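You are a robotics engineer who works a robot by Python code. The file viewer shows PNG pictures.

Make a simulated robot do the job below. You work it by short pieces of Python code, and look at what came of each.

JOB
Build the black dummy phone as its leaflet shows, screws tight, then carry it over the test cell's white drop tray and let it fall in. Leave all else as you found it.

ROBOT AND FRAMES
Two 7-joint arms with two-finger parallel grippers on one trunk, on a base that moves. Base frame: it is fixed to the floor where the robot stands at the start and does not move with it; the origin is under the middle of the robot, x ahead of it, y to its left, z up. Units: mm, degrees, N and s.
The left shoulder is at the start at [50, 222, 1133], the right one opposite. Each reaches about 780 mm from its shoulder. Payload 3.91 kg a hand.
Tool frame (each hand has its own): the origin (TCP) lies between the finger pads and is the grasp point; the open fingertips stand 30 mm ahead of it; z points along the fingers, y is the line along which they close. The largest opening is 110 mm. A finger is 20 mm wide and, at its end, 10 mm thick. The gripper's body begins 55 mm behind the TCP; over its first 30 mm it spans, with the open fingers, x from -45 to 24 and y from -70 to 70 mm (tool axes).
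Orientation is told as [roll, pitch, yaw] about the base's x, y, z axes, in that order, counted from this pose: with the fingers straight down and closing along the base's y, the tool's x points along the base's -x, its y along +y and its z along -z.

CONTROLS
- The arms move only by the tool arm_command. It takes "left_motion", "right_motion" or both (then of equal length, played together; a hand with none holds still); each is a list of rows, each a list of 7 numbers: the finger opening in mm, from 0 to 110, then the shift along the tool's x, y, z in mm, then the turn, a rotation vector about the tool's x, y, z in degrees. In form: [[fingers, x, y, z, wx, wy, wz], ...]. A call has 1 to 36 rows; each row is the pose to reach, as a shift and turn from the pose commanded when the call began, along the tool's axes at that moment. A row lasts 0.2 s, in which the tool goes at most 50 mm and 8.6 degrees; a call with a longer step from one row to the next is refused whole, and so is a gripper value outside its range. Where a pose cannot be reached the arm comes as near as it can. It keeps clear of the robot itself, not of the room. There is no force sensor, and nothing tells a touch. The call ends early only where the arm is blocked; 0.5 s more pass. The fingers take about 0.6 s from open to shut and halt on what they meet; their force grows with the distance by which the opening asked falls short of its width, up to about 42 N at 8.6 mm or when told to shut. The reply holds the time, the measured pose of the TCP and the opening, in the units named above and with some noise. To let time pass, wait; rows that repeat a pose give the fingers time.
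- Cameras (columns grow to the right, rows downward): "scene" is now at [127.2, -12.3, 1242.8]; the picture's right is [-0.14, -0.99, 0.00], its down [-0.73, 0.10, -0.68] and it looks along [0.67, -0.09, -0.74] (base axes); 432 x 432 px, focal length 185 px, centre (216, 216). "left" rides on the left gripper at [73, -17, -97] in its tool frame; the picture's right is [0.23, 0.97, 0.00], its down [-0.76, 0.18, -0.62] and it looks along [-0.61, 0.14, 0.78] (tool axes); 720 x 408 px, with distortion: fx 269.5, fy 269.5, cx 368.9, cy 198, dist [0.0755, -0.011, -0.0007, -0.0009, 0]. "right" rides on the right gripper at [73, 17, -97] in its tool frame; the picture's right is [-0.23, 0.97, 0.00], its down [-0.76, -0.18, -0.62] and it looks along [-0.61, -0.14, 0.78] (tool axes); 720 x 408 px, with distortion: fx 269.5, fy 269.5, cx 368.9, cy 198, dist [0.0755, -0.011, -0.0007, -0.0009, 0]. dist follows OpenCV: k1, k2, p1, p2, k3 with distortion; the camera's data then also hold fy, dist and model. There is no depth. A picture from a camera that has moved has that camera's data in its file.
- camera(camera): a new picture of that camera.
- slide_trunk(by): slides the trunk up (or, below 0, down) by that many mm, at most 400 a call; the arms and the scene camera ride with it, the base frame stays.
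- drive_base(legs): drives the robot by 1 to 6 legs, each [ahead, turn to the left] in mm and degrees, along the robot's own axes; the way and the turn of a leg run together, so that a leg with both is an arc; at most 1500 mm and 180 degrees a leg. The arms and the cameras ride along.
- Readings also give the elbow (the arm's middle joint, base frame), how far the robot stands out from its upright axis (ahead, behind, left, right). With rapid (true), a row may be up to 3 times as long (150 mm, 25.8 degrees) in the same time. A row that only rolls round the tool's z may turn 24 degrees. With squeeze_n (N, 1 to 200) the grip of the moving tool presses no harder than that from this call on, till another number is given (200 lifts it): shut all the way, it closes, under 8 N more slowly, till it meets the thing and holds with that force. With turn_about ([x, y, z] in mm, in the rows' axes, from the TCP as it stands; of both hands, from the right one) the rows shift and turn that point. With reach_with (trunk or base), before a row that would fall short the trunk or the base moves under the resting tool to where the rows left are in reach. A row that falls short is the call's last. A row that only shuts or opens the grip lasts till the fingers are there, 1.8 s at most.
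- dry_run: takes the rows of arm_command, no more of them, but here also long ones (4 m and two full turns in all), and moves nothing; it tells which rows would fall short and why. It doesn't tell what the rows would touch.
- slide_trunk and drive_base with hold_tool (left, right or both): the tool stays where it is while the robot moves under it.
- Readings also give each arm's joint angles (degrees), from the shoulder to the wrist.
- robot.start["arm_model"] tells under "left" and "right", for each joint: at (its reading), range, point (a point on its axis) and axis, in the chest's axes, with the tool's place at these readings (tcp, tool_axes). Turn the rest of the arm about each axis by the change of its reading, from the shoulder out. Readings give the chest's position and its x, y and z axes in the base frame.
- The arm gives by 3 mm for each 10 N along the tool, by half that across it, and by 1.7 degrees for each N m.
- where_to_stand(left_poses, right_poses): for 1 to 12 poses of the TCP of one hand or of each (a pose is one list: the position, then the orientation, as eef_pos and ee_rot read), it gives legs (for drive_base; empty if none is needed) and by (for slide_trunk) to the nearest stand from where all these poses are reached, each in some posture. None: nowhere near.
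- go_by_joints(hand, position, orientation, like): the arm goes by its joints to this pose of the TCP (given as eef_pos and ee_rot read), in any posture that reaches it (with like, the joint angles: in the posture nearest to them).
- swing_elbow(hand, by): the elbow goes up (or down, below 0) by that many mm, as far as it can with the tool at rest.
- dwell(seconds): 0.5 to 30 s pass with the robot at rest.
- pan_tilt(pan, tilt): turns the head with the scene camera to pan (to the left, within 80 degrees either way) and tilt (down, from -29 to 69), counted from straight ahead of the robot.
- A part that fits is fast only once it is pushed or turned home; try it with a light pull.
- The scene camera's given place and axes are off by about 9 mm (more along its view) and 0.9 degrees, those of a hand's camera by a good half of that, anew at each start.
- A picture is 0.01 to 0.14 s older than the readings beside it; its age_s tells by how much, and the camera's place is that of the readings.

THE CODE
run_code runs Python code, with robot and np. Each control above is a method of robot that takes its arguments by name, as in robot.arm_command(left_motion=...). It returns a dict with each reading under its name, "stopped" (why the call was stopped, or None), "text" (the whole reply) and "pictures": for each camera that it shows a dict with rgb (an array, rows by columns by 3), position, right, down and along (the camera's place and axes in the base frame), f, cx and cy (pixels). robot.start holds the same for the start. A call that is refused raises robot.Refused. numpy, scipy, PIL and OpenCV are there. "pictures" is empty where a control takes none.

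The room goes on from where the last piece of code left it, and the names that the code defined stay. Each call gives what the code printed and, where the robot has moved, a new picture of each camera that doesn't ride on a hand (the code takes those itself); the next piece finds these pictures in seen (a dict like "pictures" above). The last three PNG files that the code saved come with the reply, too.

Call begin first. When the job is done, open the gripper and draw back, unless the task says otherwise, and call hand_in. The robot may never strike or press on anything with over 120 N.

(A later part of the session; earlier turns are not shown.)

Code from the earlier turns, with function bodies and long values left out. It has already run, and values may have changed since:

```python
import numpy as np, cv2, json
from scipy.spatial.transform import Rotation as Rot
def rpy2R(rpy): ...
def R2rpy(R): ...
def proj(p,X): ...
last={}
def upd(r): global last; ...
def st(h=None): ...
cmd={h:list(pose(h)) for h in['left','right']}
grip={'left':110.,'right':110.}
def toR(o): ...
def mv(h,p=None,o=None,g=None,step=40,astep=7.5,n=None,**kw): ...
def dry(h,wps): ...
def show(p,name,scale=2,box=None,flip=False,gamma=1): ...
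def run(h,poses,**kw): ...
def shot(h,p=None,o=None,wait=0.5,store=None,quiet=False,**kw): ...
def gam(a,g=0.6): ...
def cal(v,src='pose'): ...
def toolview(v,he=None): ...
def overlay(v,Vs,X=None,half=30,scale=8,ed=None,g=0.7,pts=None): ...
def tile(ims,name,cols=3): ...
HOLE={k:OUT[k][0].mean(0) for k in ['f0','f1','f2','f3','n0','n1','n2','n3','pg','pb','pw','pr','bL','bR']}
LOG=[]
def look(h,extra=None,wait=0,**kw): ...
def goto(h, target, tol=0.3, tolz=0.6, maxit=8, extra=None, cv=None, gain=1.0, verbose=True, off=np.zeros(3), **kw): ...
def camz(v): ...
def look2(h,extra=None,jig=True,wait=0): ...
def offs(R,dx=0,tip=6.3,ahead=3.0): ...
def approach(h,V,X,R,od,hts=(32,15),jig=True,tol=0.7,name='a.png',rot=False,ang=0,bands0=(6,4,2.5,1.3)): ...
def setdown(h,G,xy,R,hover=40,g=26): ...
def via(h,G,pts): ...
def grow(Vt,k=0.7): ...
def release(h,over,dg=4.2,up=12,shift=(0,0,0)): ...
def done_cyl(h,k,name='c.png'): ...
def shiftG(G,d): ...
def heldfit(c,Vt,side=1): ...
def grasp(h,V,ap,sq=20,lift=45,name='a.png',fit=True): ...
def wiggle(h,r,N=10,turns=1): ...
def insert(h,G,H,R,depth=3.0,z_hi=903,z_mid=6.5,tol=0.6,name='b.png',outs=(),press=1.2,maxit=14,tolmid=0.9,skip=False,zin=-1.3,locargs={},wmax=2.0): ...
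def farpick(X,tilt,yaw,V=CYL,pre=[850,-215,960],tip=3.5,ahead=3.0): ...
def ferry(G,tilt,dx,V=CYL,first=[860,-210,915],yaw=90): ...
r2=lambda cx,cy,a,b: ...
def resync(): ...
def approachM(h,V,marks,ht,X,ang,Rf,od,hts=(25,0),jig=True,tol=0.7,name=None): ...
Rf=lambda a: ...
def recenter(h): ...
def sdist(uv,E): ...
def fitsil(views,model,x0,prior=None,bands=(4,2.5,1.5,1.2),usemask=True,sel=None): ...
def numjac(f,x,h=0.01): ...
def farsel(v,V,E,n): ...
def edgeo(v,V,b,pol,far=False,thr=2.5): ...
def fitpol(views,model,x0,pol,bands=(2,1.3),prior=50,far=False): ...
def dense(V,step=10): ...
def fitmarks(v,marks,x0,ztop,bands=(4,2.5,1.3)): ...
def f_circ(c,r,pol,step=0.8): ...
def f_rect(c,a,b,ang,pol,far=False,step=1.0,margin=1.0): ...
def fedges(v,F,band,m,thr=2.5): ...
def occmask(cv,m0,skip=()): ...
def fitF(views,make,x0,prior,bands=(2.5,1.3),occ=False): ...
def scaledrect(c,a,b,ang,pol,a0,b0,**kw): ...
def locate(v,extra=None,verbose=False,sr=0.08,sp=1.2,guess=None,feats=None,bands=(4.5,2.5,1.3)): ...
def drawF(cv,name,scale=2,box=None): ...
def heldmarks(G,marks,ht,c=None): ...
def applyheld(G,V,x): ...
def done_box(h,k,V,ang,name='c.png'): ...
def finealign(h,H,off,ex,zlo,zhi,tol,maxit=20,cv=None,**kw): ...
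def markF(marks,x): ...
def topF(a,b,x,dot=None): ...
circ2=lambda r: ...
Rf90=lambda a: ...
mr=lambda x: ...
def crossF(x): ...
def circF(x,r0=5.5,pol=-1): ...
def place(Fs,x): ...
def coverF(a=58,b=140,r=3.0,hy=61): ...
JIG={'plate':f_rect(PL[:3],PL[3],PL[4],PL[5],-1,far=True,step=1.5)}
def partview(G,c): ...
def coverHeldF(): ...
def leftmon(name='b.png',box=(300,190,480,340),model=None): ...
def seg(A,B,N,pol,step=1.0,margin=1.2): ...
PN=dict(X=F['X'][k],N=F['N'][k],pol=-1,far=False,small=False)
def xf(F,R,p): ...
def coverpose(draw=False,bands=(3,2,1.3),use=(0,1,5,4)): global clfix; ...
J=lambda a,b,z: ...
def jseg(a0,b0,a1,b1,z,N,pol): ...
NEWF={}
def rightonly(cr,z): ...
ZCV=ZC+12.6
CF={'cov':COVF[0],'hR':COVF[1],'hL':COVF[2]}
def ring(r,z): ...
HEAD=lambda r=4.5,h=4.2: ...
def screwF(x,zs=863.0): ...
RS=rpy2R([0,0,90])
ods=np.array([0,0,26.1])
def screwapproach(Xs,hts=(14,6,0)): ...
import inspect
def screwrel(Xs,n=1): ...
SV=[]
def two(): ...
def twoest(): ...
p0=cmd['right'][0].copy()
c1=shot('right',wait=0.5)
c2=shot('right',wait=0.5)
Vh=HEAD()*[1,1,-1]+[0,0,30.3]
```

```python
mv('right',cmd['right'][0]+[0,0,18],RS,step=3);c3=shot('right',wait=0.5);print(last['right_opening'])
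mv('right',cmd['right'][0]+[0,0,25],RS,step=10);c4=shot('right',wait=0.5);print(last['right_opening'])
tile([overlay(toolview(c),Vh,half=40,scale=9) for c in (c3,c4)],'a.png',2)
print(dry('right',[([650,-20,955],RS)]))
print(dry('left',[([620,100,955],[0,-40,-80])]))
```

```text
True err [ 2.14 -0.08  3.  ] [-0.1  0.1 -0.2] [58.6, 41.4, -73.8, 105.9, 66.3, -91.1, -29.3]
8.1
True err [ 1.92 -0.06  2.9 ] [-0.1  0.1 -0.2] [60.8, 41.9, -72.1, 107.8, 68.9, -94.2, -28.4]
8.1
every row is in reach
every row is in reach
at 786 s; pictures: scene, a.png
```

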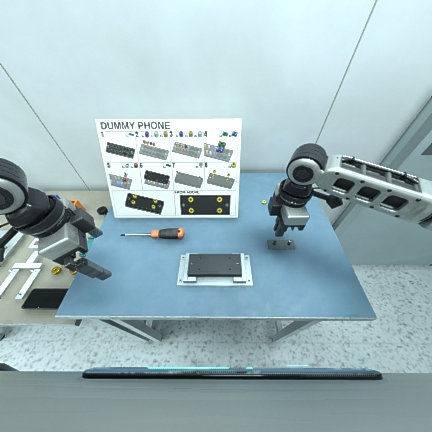

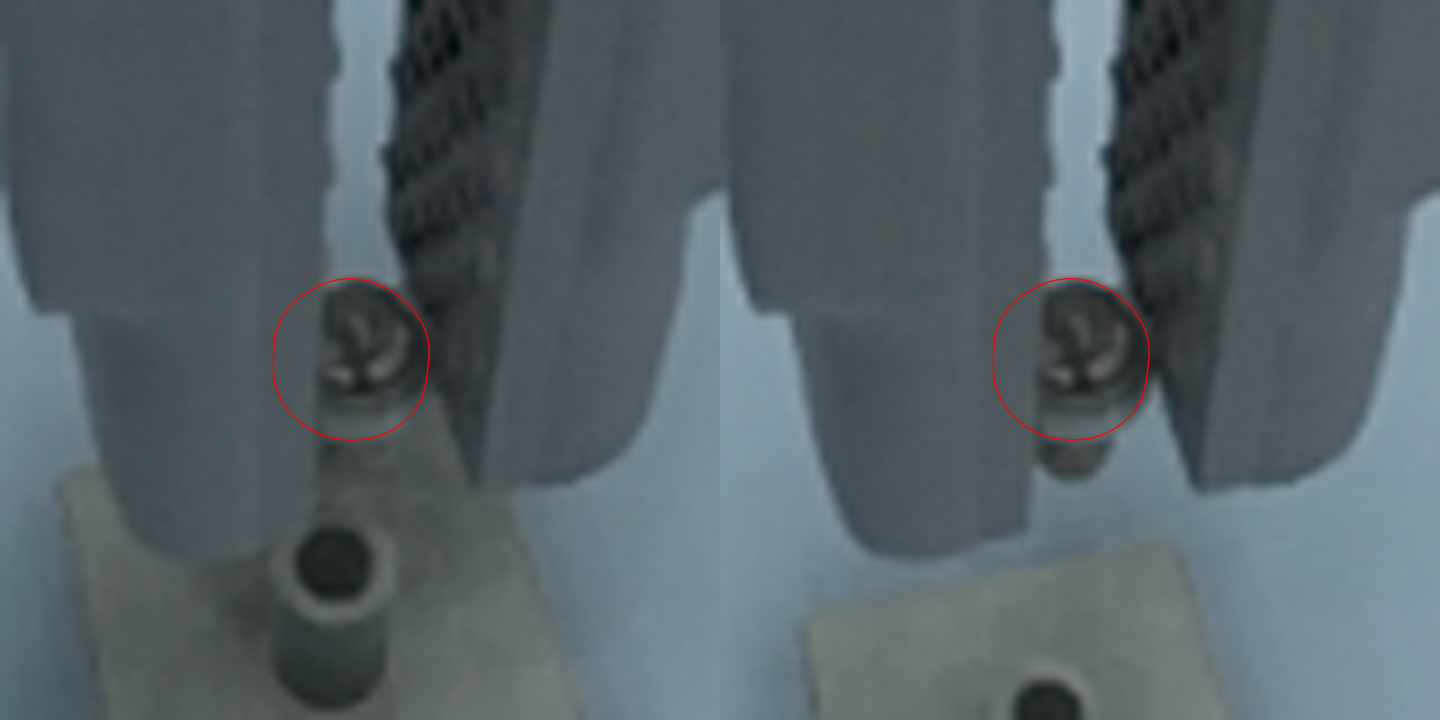

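```python
t=dry('left',[([690,110,965],[0,-45,-80])]);print(t);assert 'every row' in t
mv('right',[700,-10,965],RS)
mv('left',[690,110,965],[0,-45,-80]);cl=shot('left',wait=0.5);cr=shot('right',wait=0)
show(cl,'a.png',2,flip=True,gamma=0.7)
p,R=cr['pose']
SCR=lambda L=8:[HEAD()*[1,1,-1]+[0,0,30.3],np.concatenate([ring(2.5,30.3),ring(2.5,30.3+L)])]
tile([overlay(cal(cl),[V@R.T+p for V in SCR()],half=25,scale=16)],'b.png',1)
```

```text
every row is in reach
True err [-0.53 -4.61  4.3 ] [-0.08  0.42  0.18] [84.6, 58.8, -112.1, 117.4, 102.4, -27.1, -37.4]
True err [0.77 1.43 3.5 ] [-0.2  0.1 -0.2] [64.5, 14.9, -76.1, 97.7, 66.3, -99.6, -12.4]
at 790 s; pictures: scene, a.png, b.png
```

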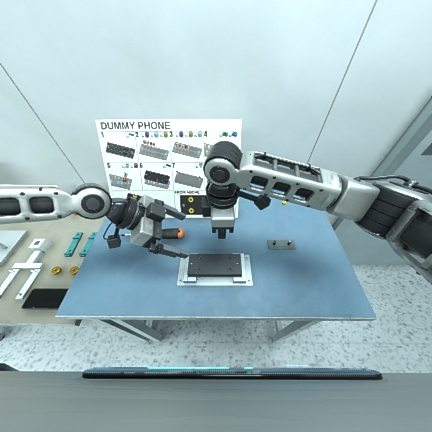

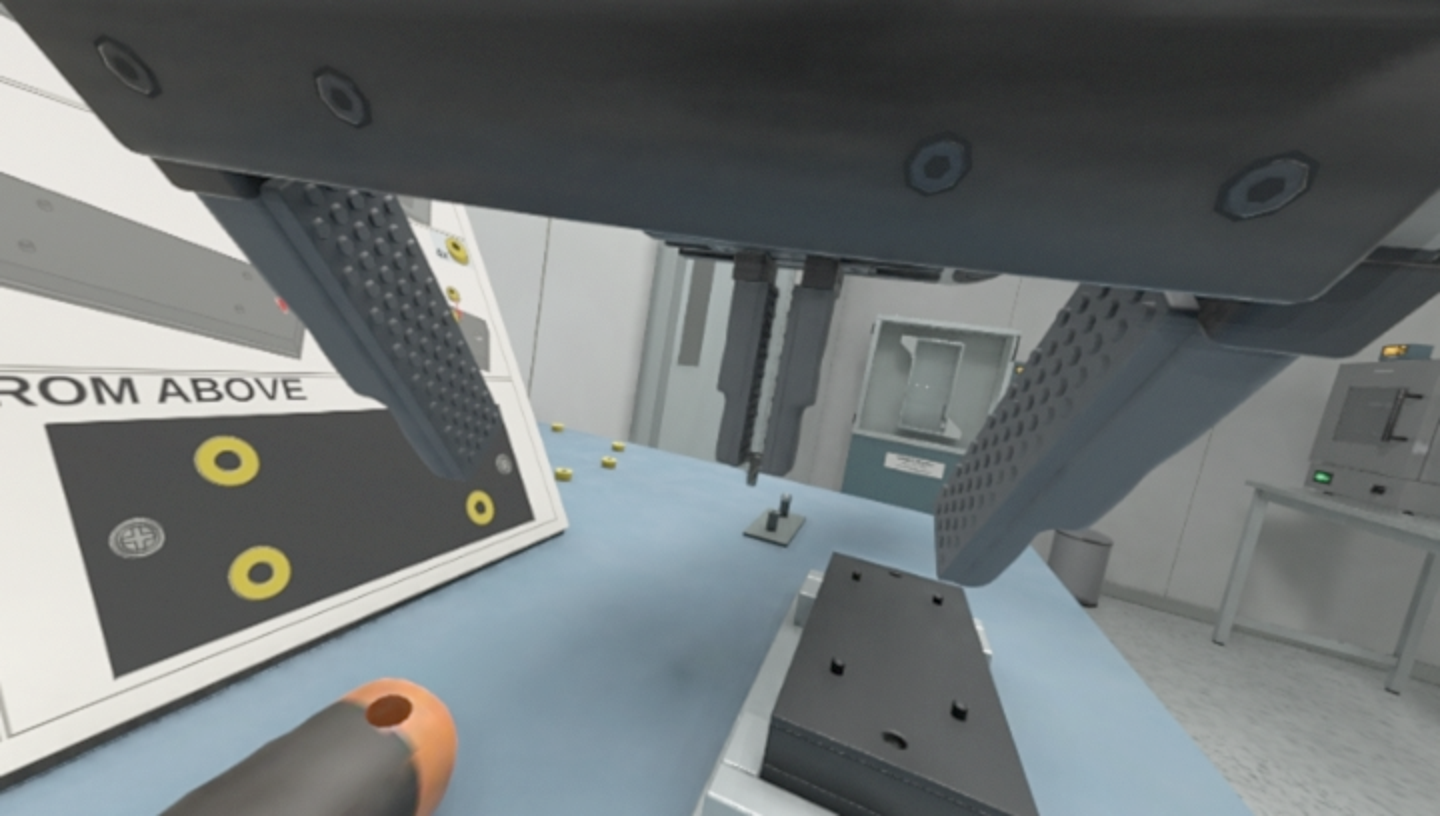

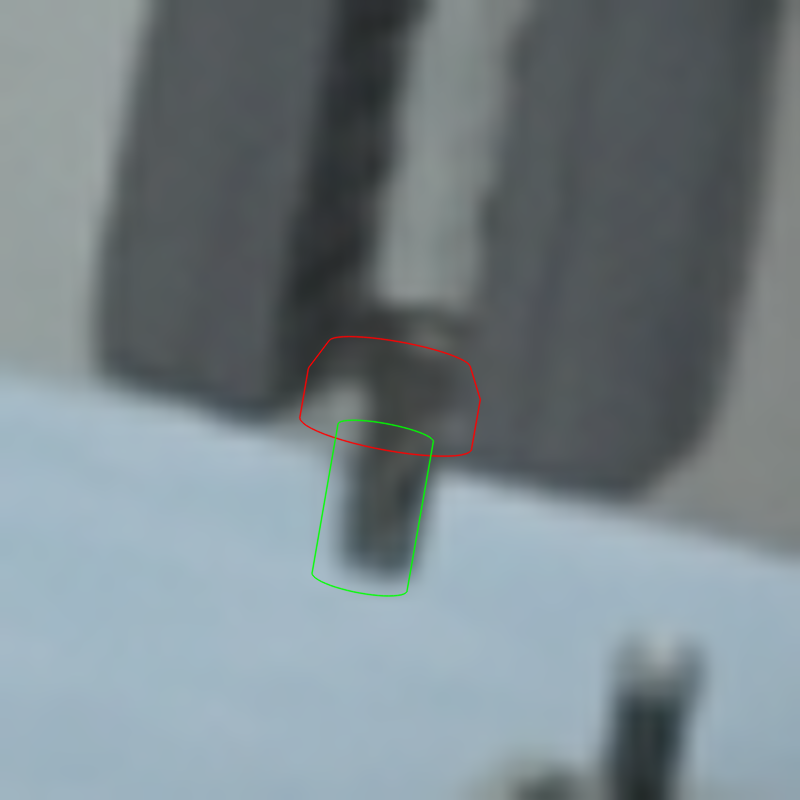

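```python
t=dry('right',[([715,-20,965],[0,0,10])]);print(t);assert 'every row' in t
mv('right',[715,-20,965],[0,0,10]);cl2=shot('left',wait=0.5);cr2=shot('right',wait=0)
p,R=cr2['pose']
FT=[np.array([[x,sg*(4.05+y),z] for x in(-9.6,9.6) for y in(0,3) for z in(10,30)]) for sg in (1,)]
tile([overlay(cal(cl2),[V@R.T+p for V in SCR()+FT],half=25,scale=14),overlay(toolview(cr2),SCR(),half=25,scale=14)],'b.png',2)
```

```text
every row is in reach
True err [-0.57 -4.51  4.3 ] [-0.08  0.42  0.18] [84.5, 58.8, -112.1, 117.4, 102.3, -27.0, -37.5]
True err [ 1.29 -0.63  0.8 ] [ 0.2   0.03 -0.1 ] [62.1, 15.8, -72.2, 95.6, 64.0, -101.1, 62.8]
at 793 s; pictures: scene, b.png
```

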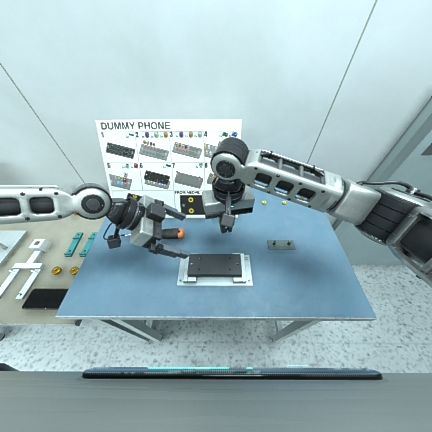

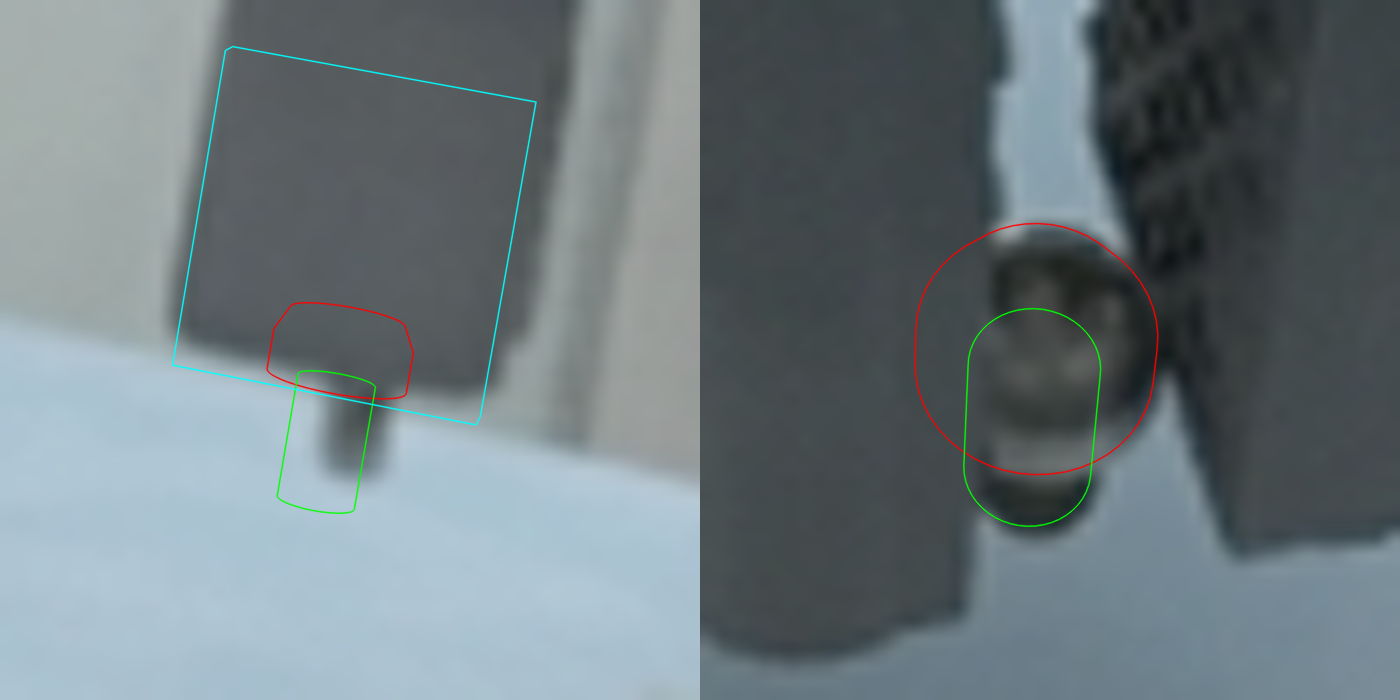

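```python
cam_l=cal(cl2)['position'];print(cam_l)
p,R=cr2['pose'];d=cam_l-p;yw=np.degrees(np.arctan2(d[1],d[0]))-90;print(yw)
ims=[];PV=[]
for y in (yw,yw+90,yw+180):
    t=dry('right',[([715,-20,965],[0,0,y])]);assert 'every row' in t,t
    mv('right',[715,-20,965],[0,0,y]);a=shot('left',wait=0.5,quiet=True);b=shot('right',wait=0,quiet=True);PV.append((a,b))
    # rectify side view into the tool's plane
    p,R=b['pose'];v=cal(a);d=v['position']-p;d[2]=0;d/=np.linalg.norm(d);u=np.cross([0,0,1],d)
    U,Z=np.meshgrid(np.arange(-16,16,0.07),np.arange(15,45,0.07))
    X=p+U[...,None]*u+Z[...,None]*R[:,2];q=proj(v,X.reshape(-1,3)).reshape(U.shape+(2,)).astype(np.float32)
    im=gam(cv2.remap(v['rgb'],q[...,0],q[...,1],cv2.INTER_CUBIC),0.7).copy()
    for uu in range(-15,16,5): cv2.line(im,(int((uu+16)/.07),0),(int((uu+16)/.07),500),(255,0,0),1)
    for zz in range(15,45,5): cv2.line(im,(0,int((zz-15)/.07)),(500,int((zz-15)/.07)),(255,0,0),1)
    ims.append(im);print(y,'u in tool',R.T@u)
tile(ims,'a.png',3)
```

```text
[653.47 208.48 981.05]
15.332372918406108
15.332372918406108 u in tool [1. 0. 0.]
105.33237291840611 u in tool [0. 1. 0.]
195.33237291840612 u in tool [-1.  0.  0.]
at 801 s; pictures: scene, a.png
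```

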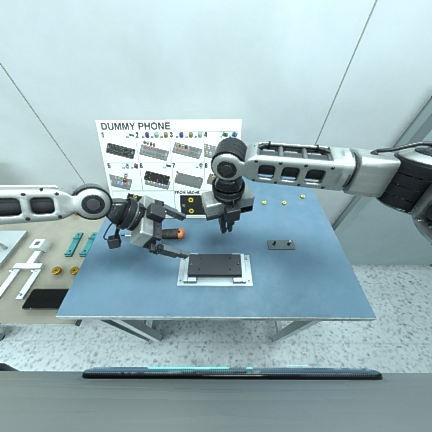

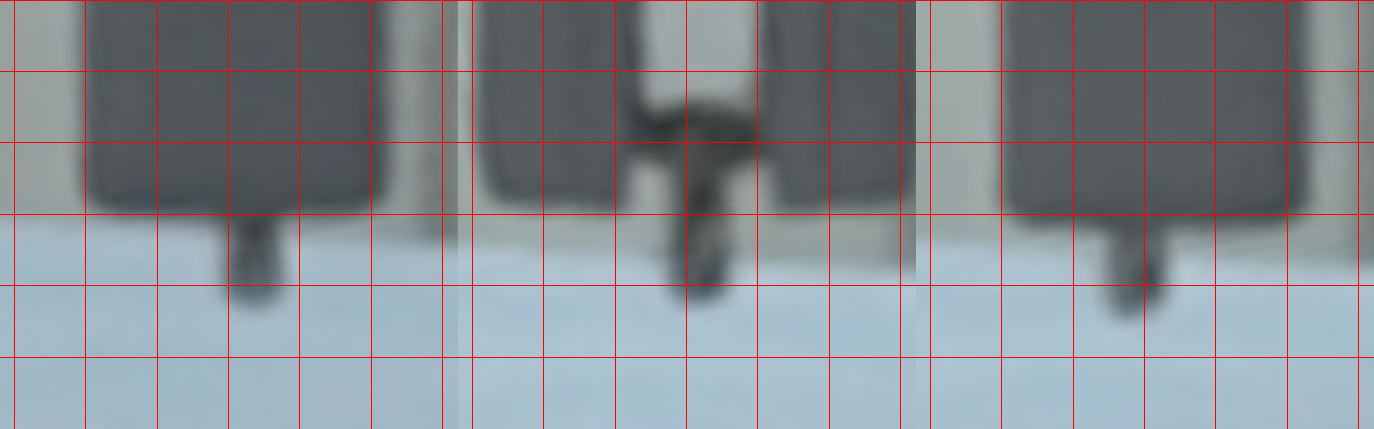

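```python
so=np.array([1.35,0,36.5])
SCR=lambda o:[HEAD()*[1,1,-1]+[o[0],o[1],o[2]-9.8],np.concatenate([ring(2.05,-9.8),ring(2.05,0)])+o]
HB=np.r_[HOLE['bR'][:2],892.4];print(HB)
R0=toR([0,0,225])
t=dry('right',[(HB+[0,0,25]-R0@so,R0),(HB-R0@so,R0)]);print(t);assert 'every row' in t
mv('right',HB+[0,0,20]-R0@so,R0)
t=dry('left',[([650,95,950],[0,-38,-82])]);print(t);assert 'every row' in t
mv('left',[650,95,950],[0,-38,-82])
print(CF.keys(), JIG.keys() if isinstance(JIG,dict) else JIG, NEWF.keys() if isinstance(NEWF,dict) else NEWF, type(PN))
CJ=dict(CF)
cv=look('right',SCR(so),feats=CF,verbose=True)
show(cv,'a.png',2,flip=True,gamma=0.7)
cl=shot('left',wait=0);show(cl,'b.png',2,flip=True,gamma=0.7);st()
```

```text
[635.63 -50.56 892.4 ]
every row is in reach
STOPPED/SHORT None [-0.21  0.18  4.2 ]
every row is in reach
STOPPED/SHORT None [-1.45 -1.59  2.1 ]
dict_keys(['cov', 'hR', 'hL']) dict_keys(['plate', 'sBL', 'sBR', 'sFL', 'sFR']) dict_keys(['endin', 'endout', 'nblk', 'nblko', 'nblkf']) <class 'dict'>
loc [634.78 -53.69 960.15] [  -0.2     0.2  -135.09] vs meas [-0.12 -2.31  6.85 -0.   -0.    0.01] n 28 10 med 0.42 sd [0.14 0.4  0.54] {'cov': 15, 'hR': 13}
True err [0. 0. 0.] [0. 0. 0.] [81.0, 56.9, -110.6, 124.2, 80.3, -33.3, -151.8]
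left W [648.55  93.41 952.1 ] rpy [ 29.   25.4 149.7] open 110.1 q [81.0, 56.9, -110.6, 124.2, 80.3, -33.3, -151.8] elb [ 533.03  456.48 1208.3 ]
right W [634.91 -51.39 953.3 ] rpy [  -0.2    0.2 -135.1] open 8.1 q [74.9, 26.2, -94.8, 116.3, 72.7, -85.7, -134.1] elb [ 621.56 -337.68 1170.3 ]
t 806.0 stopped None
at 806 s; pictures: scene, a.png, b.png
```

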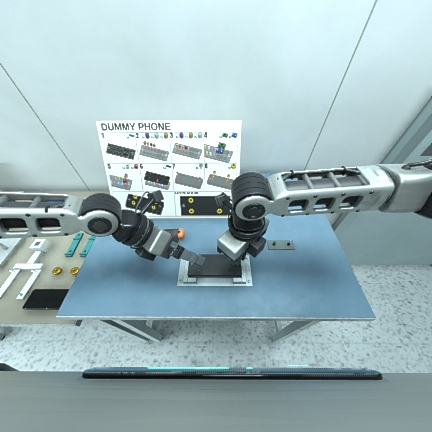

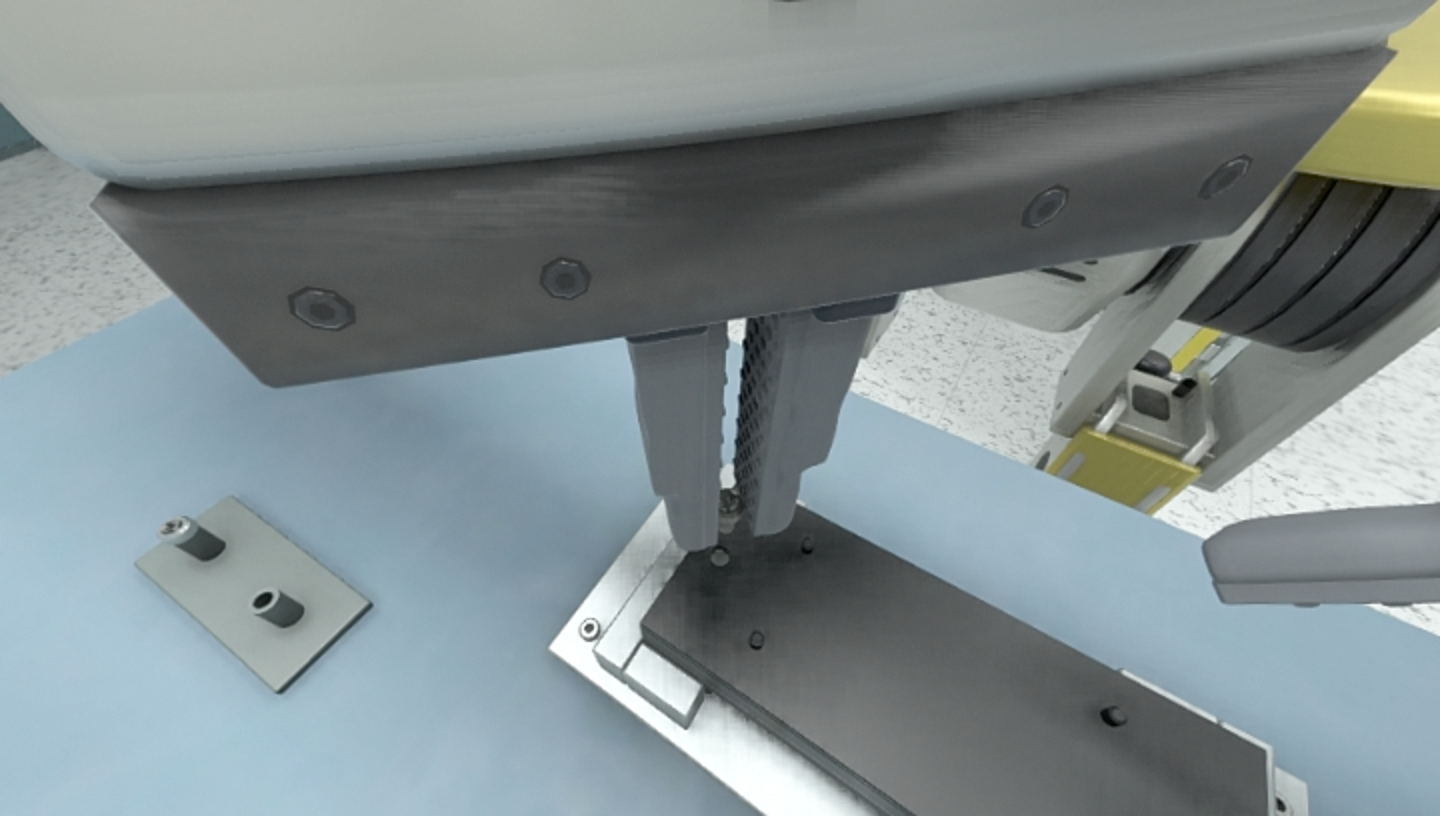

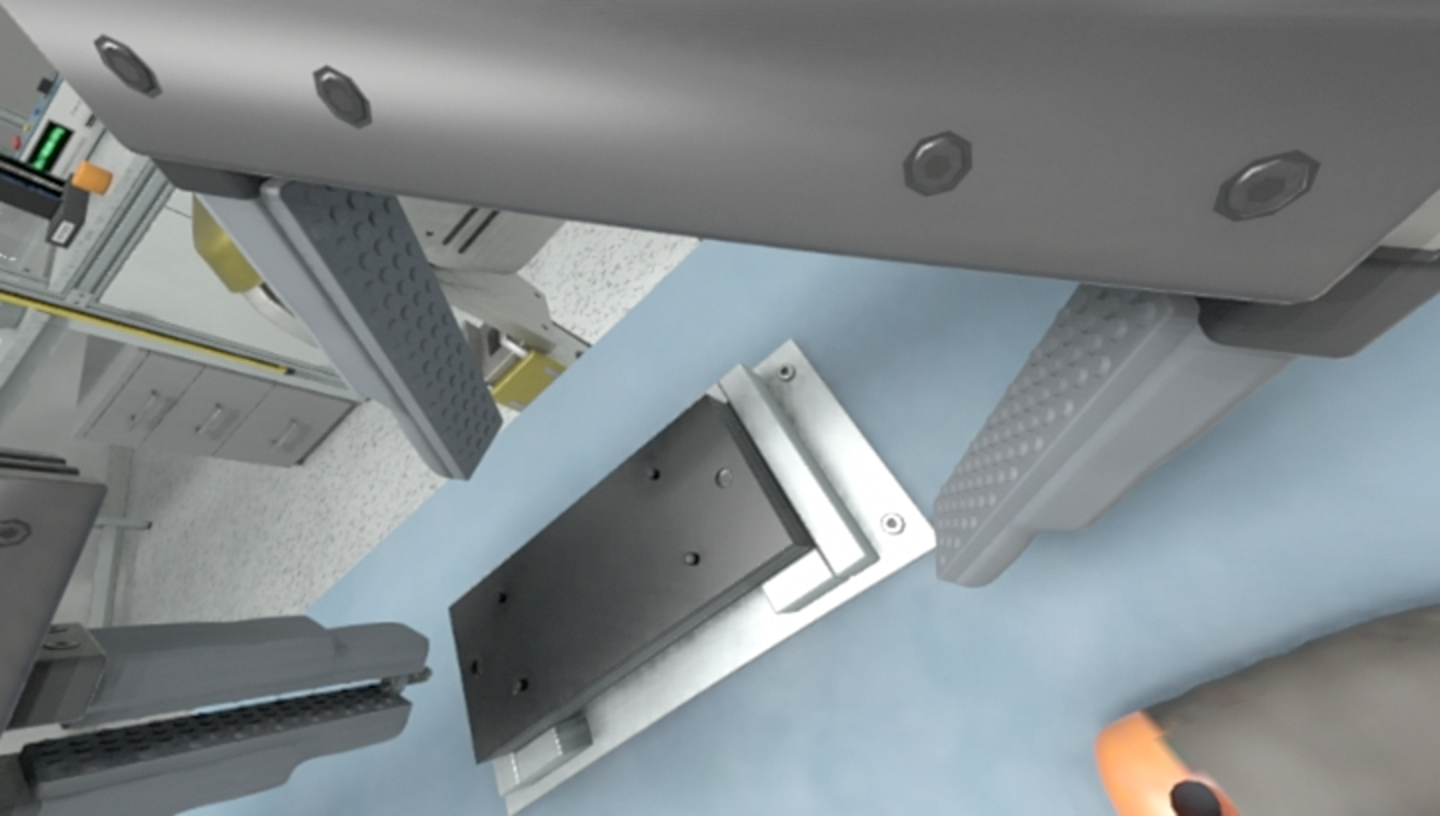

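```python
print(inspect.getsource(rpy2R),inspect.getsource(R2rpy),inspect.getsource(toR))
R0=np.diag([-1.,1,-1])
import types
names=set()
def walk(co):
    names.update(co.co_names)
    for k in co.co_consts:
        if isinstance(k,types.CodeType): walk(k)
for k,f in list(globals().items()):
    if isinstance(f,types.FunctionType) and f.__globals__ is globals(): walk(f.__code__)
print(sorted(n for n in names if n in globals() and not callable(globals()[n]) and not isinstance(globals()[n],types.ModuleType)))
st()
print(cmd)
```

```text
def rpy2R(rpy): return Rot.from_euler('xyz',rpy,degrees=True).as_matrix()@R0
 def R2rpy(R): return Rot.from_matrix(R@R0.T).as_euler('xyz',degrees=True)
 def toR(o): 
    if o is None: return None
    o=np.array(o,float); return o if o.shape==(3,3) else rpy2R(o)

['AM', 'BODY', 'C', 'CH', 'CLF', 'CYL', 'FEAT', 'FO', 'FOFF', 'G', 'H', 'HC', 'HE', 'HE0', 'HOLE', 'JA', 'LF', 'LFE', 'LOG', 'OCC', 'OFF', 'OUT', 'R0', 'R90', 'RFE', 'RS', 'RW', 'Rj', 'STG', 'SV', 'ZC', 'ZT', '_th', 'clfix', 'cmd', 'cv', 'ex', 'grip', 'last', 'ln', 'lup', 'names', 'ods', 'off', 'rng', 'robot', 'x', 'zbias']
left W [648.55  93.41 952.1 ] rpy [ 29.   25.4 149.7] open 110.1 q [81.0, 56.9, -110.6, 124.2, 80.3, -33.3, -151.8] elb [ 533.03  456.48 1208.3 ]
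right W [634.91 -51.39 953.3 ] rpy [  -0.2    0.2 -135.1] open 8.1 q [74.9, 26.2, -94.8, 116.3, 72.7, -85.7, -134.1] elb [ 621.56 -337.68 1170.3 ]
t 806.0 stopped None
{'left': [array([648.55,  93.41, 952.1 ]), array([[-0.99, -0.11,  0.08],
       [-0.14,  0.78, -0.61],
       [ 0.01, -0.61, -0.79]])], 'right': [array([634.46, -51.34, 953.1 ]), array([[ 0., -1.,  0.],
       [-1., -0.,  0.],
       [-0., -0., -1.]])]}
at 806 s; pictures: none, as the robot has not moved
```

```python
resync()
mv('left',[650,150,1010])
t=dry('left',[([650,150,1010],[0,-38,-82]),([650,100,955],[0,-38,-82])]);print(t);assert 'every row' in t
mv('left',[650,150,1010],[0,-38,-82]);mv('left',[650,100,955],[0,-38,-82])
RA=toR([0,0,225])
mv('right',HB+[0,0,12]-RA@so,RA)
CJ={**CF,**JIG,**NEWF}
cv=look('right',SCR(so),feats=CJ,verbose=True)
p,Rt=cv['tool'];print('tip',p+Rt@so-HB)
im=overlay(cv,[V@Rt.T+p for V in SCR(so)]+[ring(3,0)+[HB[0],HB[1],ZCV]],half=100,scale=5,ed=(np.concatenate([e[2] for e in cv['ed']]),));tile([im],'a.png',1)
cl=shot('left',wait=0);show(cl,'b.png',2,flip=True,gamma=0.7);st()
```

```text
every row is in reach
loc [634.18 -51.29 940.39] [   0.15   -0.07 -135.17] vs meas [-1.63 -0.04  0.19  0.19  0.01 -0.17] n 184 136 med 0.09 sd [0.11 0.13 0.1 ] {'cov': 93, 'plate': 39, 'sBR': 15, 'sFL': 5, 'endout': 32}
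tip [-0.45  0.12 11.49]
True err [-2.51  2.64 -1.1 ] [-0.19 -0.11 -0.04] [86.4, 57.7, -117.1, 124.6, 82.9, -29.7, -19.3]
left W [647.49 102.64 953.9 ] rpy [  0.1 -38.2 -82.1] open 110.1 q [86.4, 57.7, -117.1, 124.6, 82.9, -29.7, -19.3] elb [ 533.59  462.59 1222.5 ]
right W [635.82 -51.25 940.2 ] rpy [   0.3   -0.2 -135. ] open 8.1 q [73.8, 25.8, -96.0, 115.3, 71.1, -85.0, -134.2] elb [ 622.08 -334.27 1162.  ]
t 813.8 stopped None
at 814 s; pictures: scene, a.png, b.png
```

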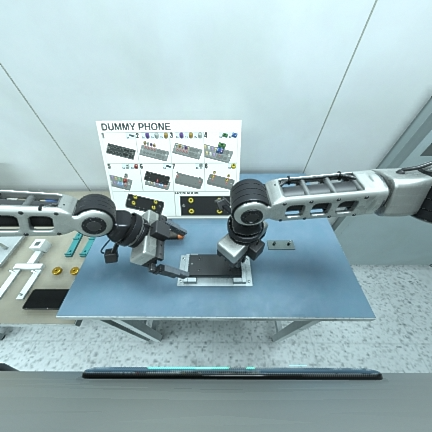

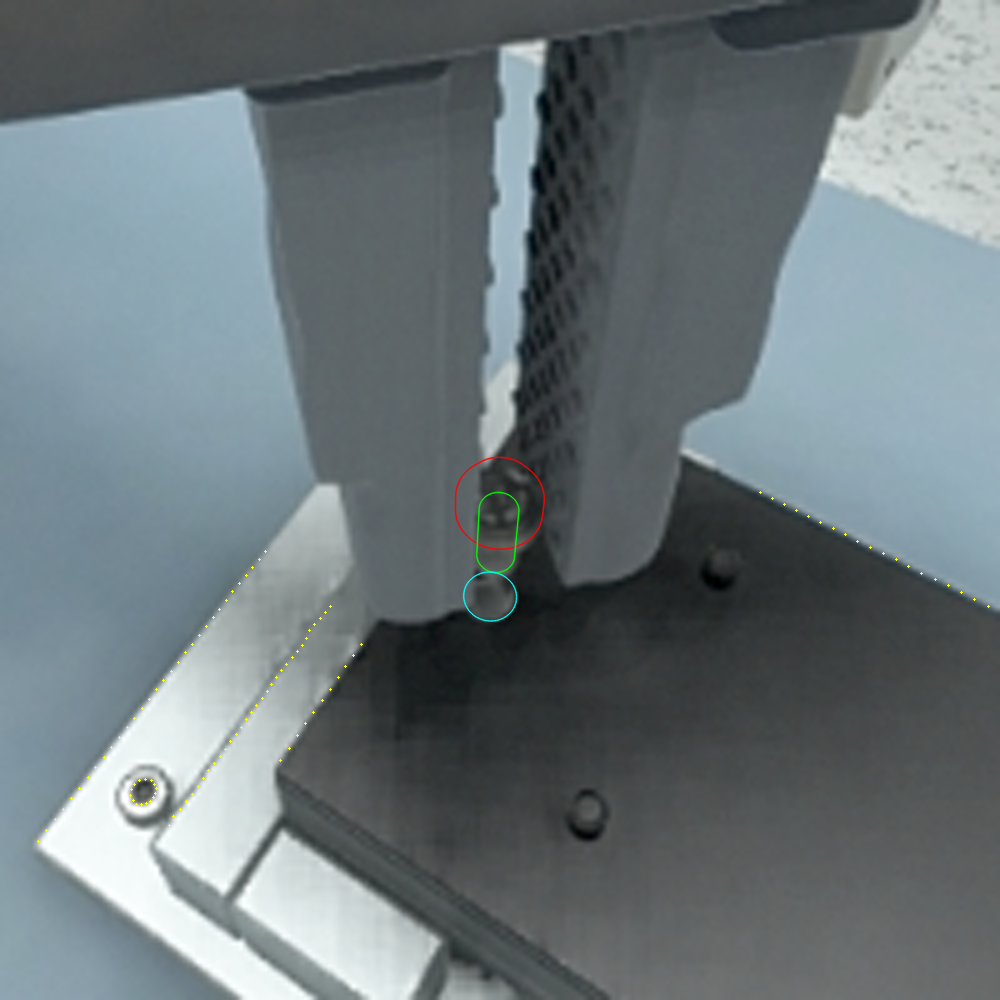

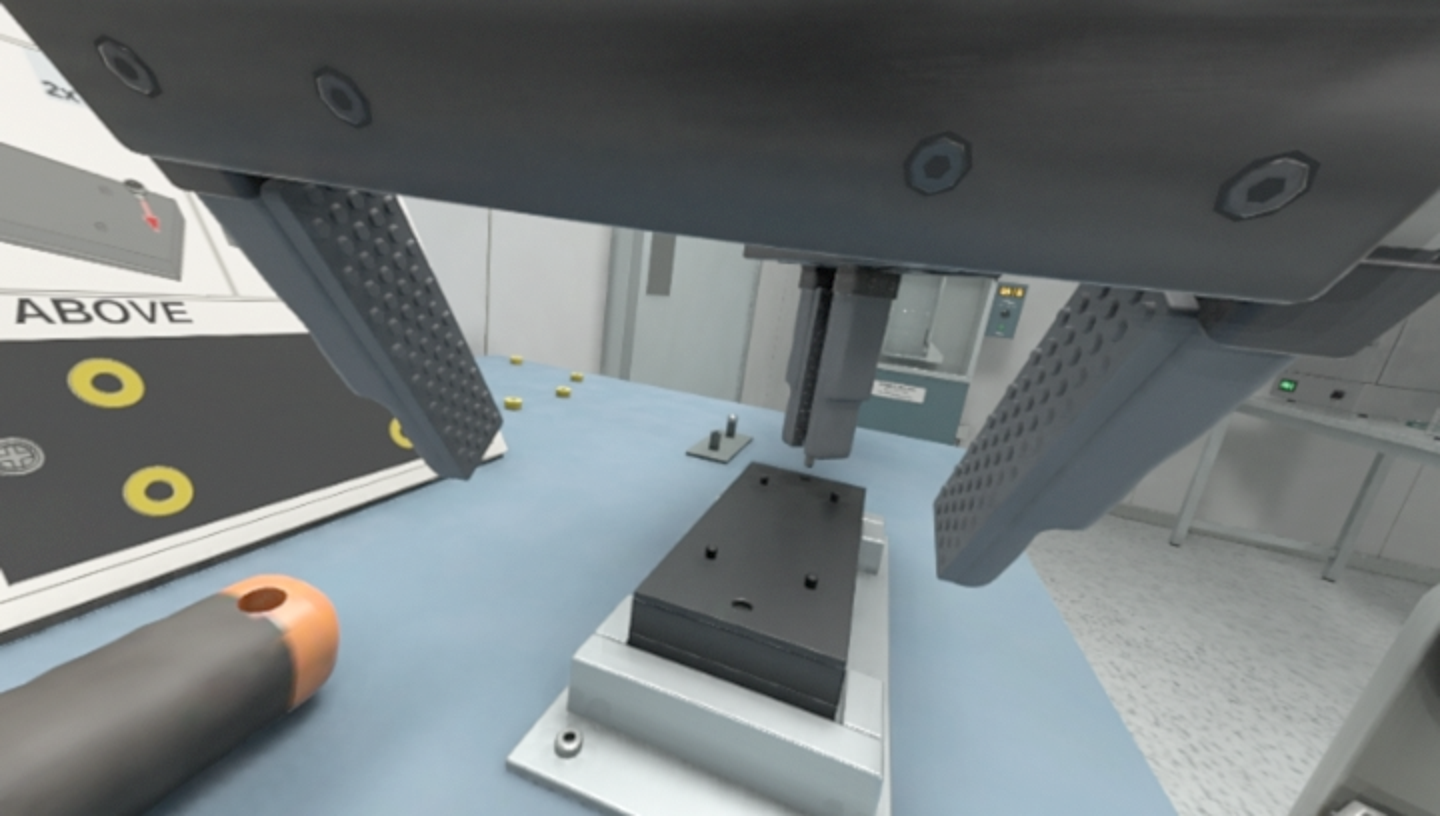

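```python
LA={'feats':CJ}
cv,e=goto('right',HB+[0,0,4.3],tol=0.5,tolz=0.9,extra=SCR(so),off=so,maxit=5,feats=CJ)
zb=np.mean([l[1][2]-l[2][2] for l in LOG[-3:]]);print('zb',zb)
def sstate(H,o):
    cv=look('right',SCR(o),feats=CJ);p,Rt=cv['tool'];b=p+Rt@o-H;over=p[2]+zb-cmd['right'][0][2]
    print('  tip',b,'over %.1f'%over,'inl',cv['inl'],'open',last['right_opening'],'yaw %.0f'%R2rpy(Rt)[2]);return cv,b,over
for k in range(9):
    lat=np.clip(e[:2]*0.6,-0.8,0.8)
    mv('right',cmd['right'][0]+[lat[0],lat[1],-1.1]);cv,b,over=sstate(HB,so);e=-b
    if over>1.3 or b[2]<-2.5: break
cl=shot('left',wait=0,quiet=True);p,Rt=cv['tool']
tile([overlay(cv,[V@Rt.T+p for V in SCR(so)][:1],half=30,scale=11),overlay(cal(cl),[],X=HB+[0,0,8],half=30,scale=11)],'a.png',2)
```

```text
it 0 e [ 0.45 -0.12 -7.19] inl 138 184
  it 1 e [0.72 1.24 1.77] inl 128 173
  it 2 e [-0.5   1.12  0.27] inl 122 172
  it 3 e [-0.71 -0.21  0.12] inl 126 173
  it 4 e [ 0.23 -0.5   0.03] inl 123 177
  it 5 e [-0.63  0.71 -0.77] inl 128 173
zb 2.078212682101404
  tip [ 0.89 -0.06  2.81] over -0.6 inl 126 open 8.1 yaw -135
  tip [0.86 0.63 2.67] over 0.4 inl 126 open 8.1 yaw -135
  tip [-0.17  0.41  0.71] over -0.5 inl 126 open 8.1 yaw -135
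  tip [-0.43  0.11 -0.75] over -0.9 inl 123 open 8.1 yaw -135
  tip [ 0.11  0.07 -1.12] over -0.1 inl 133 open 8.1 yaw -135
  tip [-0.38 -0.43 -2.92] over -0.8 inl 135 open 8.1 yaw -135
at 820 s; pictures: scene, a.png
```

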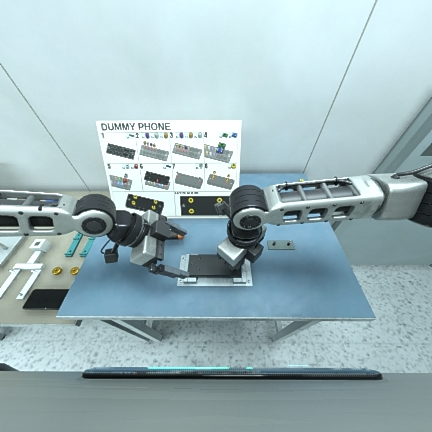

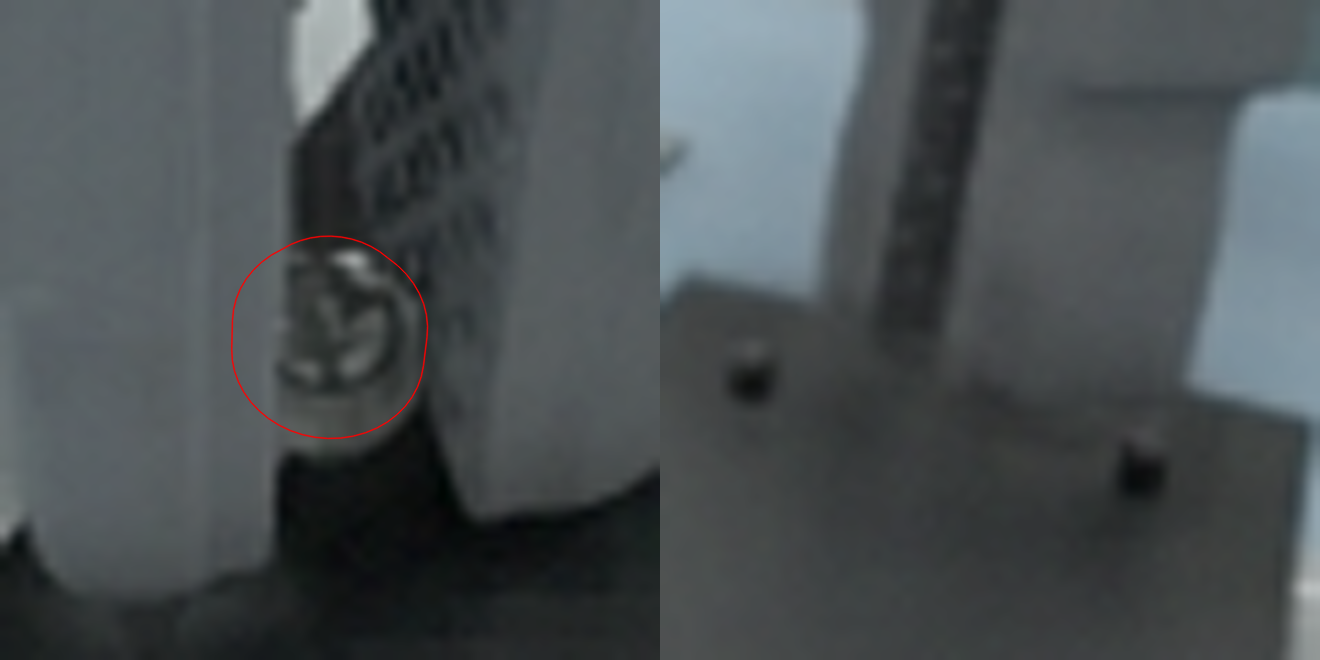

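```python
mv('right',cmd['right'][0],g=13,n=2);mv('right',cmd['right'][0],g=22,n=2)
cv,b,over=sstate(HB,so)
mv('right',cmd['right'][0]+[0,0,20],step=8);cv2_=look('right',feats=CJ,wait=0.5,verbose=True)
cl=shot('left',wait=0,quiet=True);clv=locate(cl,feats=CJ,verbose=True)
SW=lambda H,z:[HEAD()+[H[0],H[1],z]]
tile([overlay(cv,SW(HB,ZCV+4),half=25,scale=10),overlay(cv2_,SW(HB,ZCV+4),half=25,scale=10),overlay(clv,SW(HB,ZCV+4),half=25,scale=10)],'a.png',3)
```

```text
tip [-0.38 -0.32 -2.75] over -0.7 inl 162 open 22.2 yaw -135
loc [634.93 -52.95 945.52] [  -0.54   -0.01 -135.27] vs meas [-0.48 -0.79 -1.18  0.73  0.6  -0.28] n 239 194 med 0.09 sd [0.16 0.12 0.11] {'cov': 114, 'hR': 7, 'plate': 45, 'sBR': 15, 'sFR': 11, 'endout': 47}
loc [648.15 103.51 954.11] [ -0.32 -37.9  -81.79] vs meas [0.66 0.87 0.31 0.25 0.37 0.05] n 438 367 med 0.09 sd [0.07 0.1  0.06] {'cov': 220, 'hR': 13, 'hL': 30, 'plate': 135, 'sBL': 15, 'sFR': 5, 'endout': 6, 'nblko': 14}
at 823 s; pictures: scene, a.png
```

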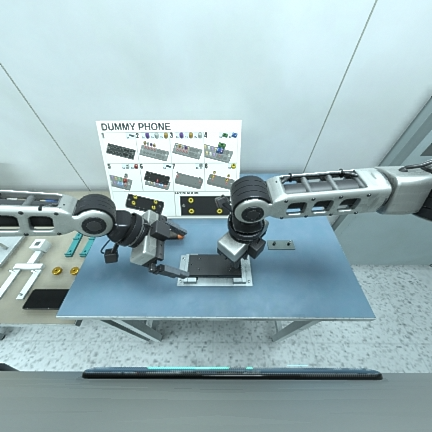

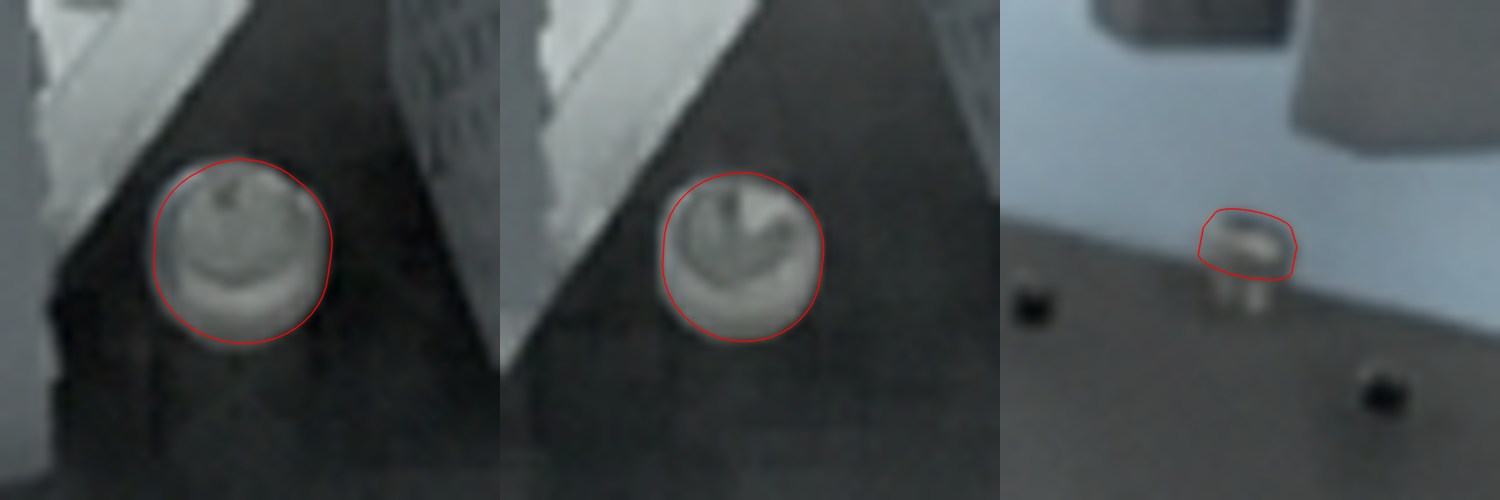

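```python
def roll(h,deg,g=None,step=20,dz=0,**kw):
    # turn about the tool's own z; deg>0 is clockwise seen from above for a hand pointing down
    n=int(np.ceil(abs(deg)/step));p,R=cmd[h];g=grip[h] if g is None else g
    return run(h,[(p.copy()+R[:,2]*dz*(i+1)/n,R@Rot.from_euler('z',deg*(i+1)/n,degrees=True).as_matrix(),g) for i in range(n)],**kw)
def headfit(views,H,z0):
    x,inf=fitsil(views,lambda x:HEAD()+x,[H[0],H[1],z0],prior=[0.6,0.6,2],bands=(2.5,1.5,1.2),usemask=False)
    return x,inf
x,inf=headfit([cv2_,clv],HB,ZCV+4);print(x,x[2]-ZCV,inf['inl'],inf['n'],inf['sd'])
SH=x.copy()
tipo=np.array([0,0,30.])
RA=toR([0,0,235]);t=dry('right',[(cmd['right'][0],RA)]);print(t)
mv('right',np.r_[HB[:2],ZCV+2.5+30]+cmd['right'][0]-cv2_['tool'][0],RA,step=8,g=18)
cv,e=goto('right',np.r_[SH[:2],ZCV+2.0],tol=0.45,tolz=0.6,off=tipo,maxit=6,feats=CJ)
st('right')
```

```text
[635.63 -50.89 898.23] 3.476602407598648 70 78 [0.06 0.05 0.1 ]
every row is in reach
  it 0 e [ 1.55 -0.44  2.09] inl 136 176
  it 1 e [-1.12 -0.28 -3.08] inl 143 192
  it 2 e [3.09 1.51 4.04] inl 130 180
  it 3 e [ 1.14 -0.47 -0.12] inl 138 182
  it 4 e [ 0.71 -0.21 -0.22] inl 139 179
  it 5 e [-3.49 -1.68 -4.41] inl 143 199
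  it 6 e [2.94 0.9  4.56] inl 127 180
right W [635.21 -49.66 927.7 ] rpy [   0.4   -0.3 -124.8] open 18.1 q [73.3, 25.0, -97.9, 113.7, 69.8, -83.1, -144.6] elb [ 618.83 -333.05 1159.9 ]
t 826.5 stopped None
at 827 s; pictures: scene
```

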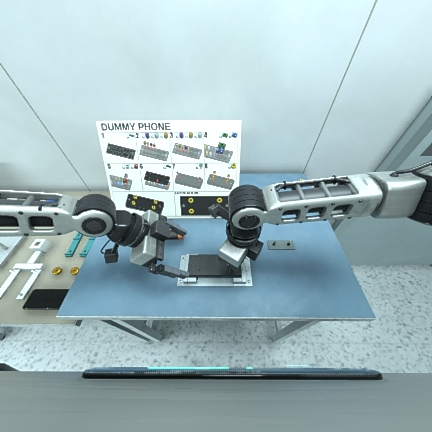

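```python
for l in LOG[-7:]: print(l[1],l[2],l[3])
cv=look('right',feats=CJ,verbose=True,wait=0.5)
im=overlay(cv,[HEAD()+SH],half=130,scale=4,ed=(np.concatenate([e[2] for e in cv['ed']]),));tile([im],'a.png',1)
cl=shot('left',wait=0,quiet=True);clv=locate(cl,feats=CJ,verbose=True)
tile([overlay(clv,[HEAD()+SH],half=30,scale=12)],'b.png',1)
print(PN.keys())
```

```text
[634.73 -48.01 930.62] [634.16 -50.44 924.66] [635.8  -48.69 928.2 ]
[636.27 -48.44 932.7 ] [636.94 -50.74 929.83] [637.21 -50.4  930.7 ]
[635.15 -48.73 929.62] [632.46 -52.27 922.71] [635.46 -49.46 928.8 ]
[638.24 -47.22 933.66] [634.42 -50.36 926.87] [638.73 -47.68 932.9 ]
[639.04 -47.55 933.66] [634.85 -50.59 926.97] [638.99 -47.79 933.  ]
[639.54 -47.7  933.66] [639.38 -49.35 931.16] [637.5  -48.36 933.1 ]
[636.05 -49.38 929.25] [632.61 -51.72 922.19] [635.21 -49.66 927.7 ]
loc [632.92 -51.52 922.49] [   0.2    -0.07 -124.81] vs meas [-2.38 -1.89 -5.31  0.31  0.03 -0.01] n 178 131 med 0.11 sd [0.19 0.13 0.25] {'cov': 79, 'hR': 8, 'plate': 32, 'sBR': 10, 'sFR': 15, 'endout': 34}
loc [648.06  99.04 954.04] [ -0.28 -38.03 -81.82] vs meas [ 0.57 -3.6   0.24  0.12  0.32  0.04] n 392 343 med 0.08 sd [0.07 0.1  0.06] {'cov': 197, 'hR': 13, 'hL': 6, 'plate': 138, 'sBL': 13, 'sFR': 6, 'nblko': 13, 'nblkf': 6}
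dict_keys(['X', 'N', 'pol', 'far', 'small'])
at 827 s; pictures: scene, a.png, b.png
```

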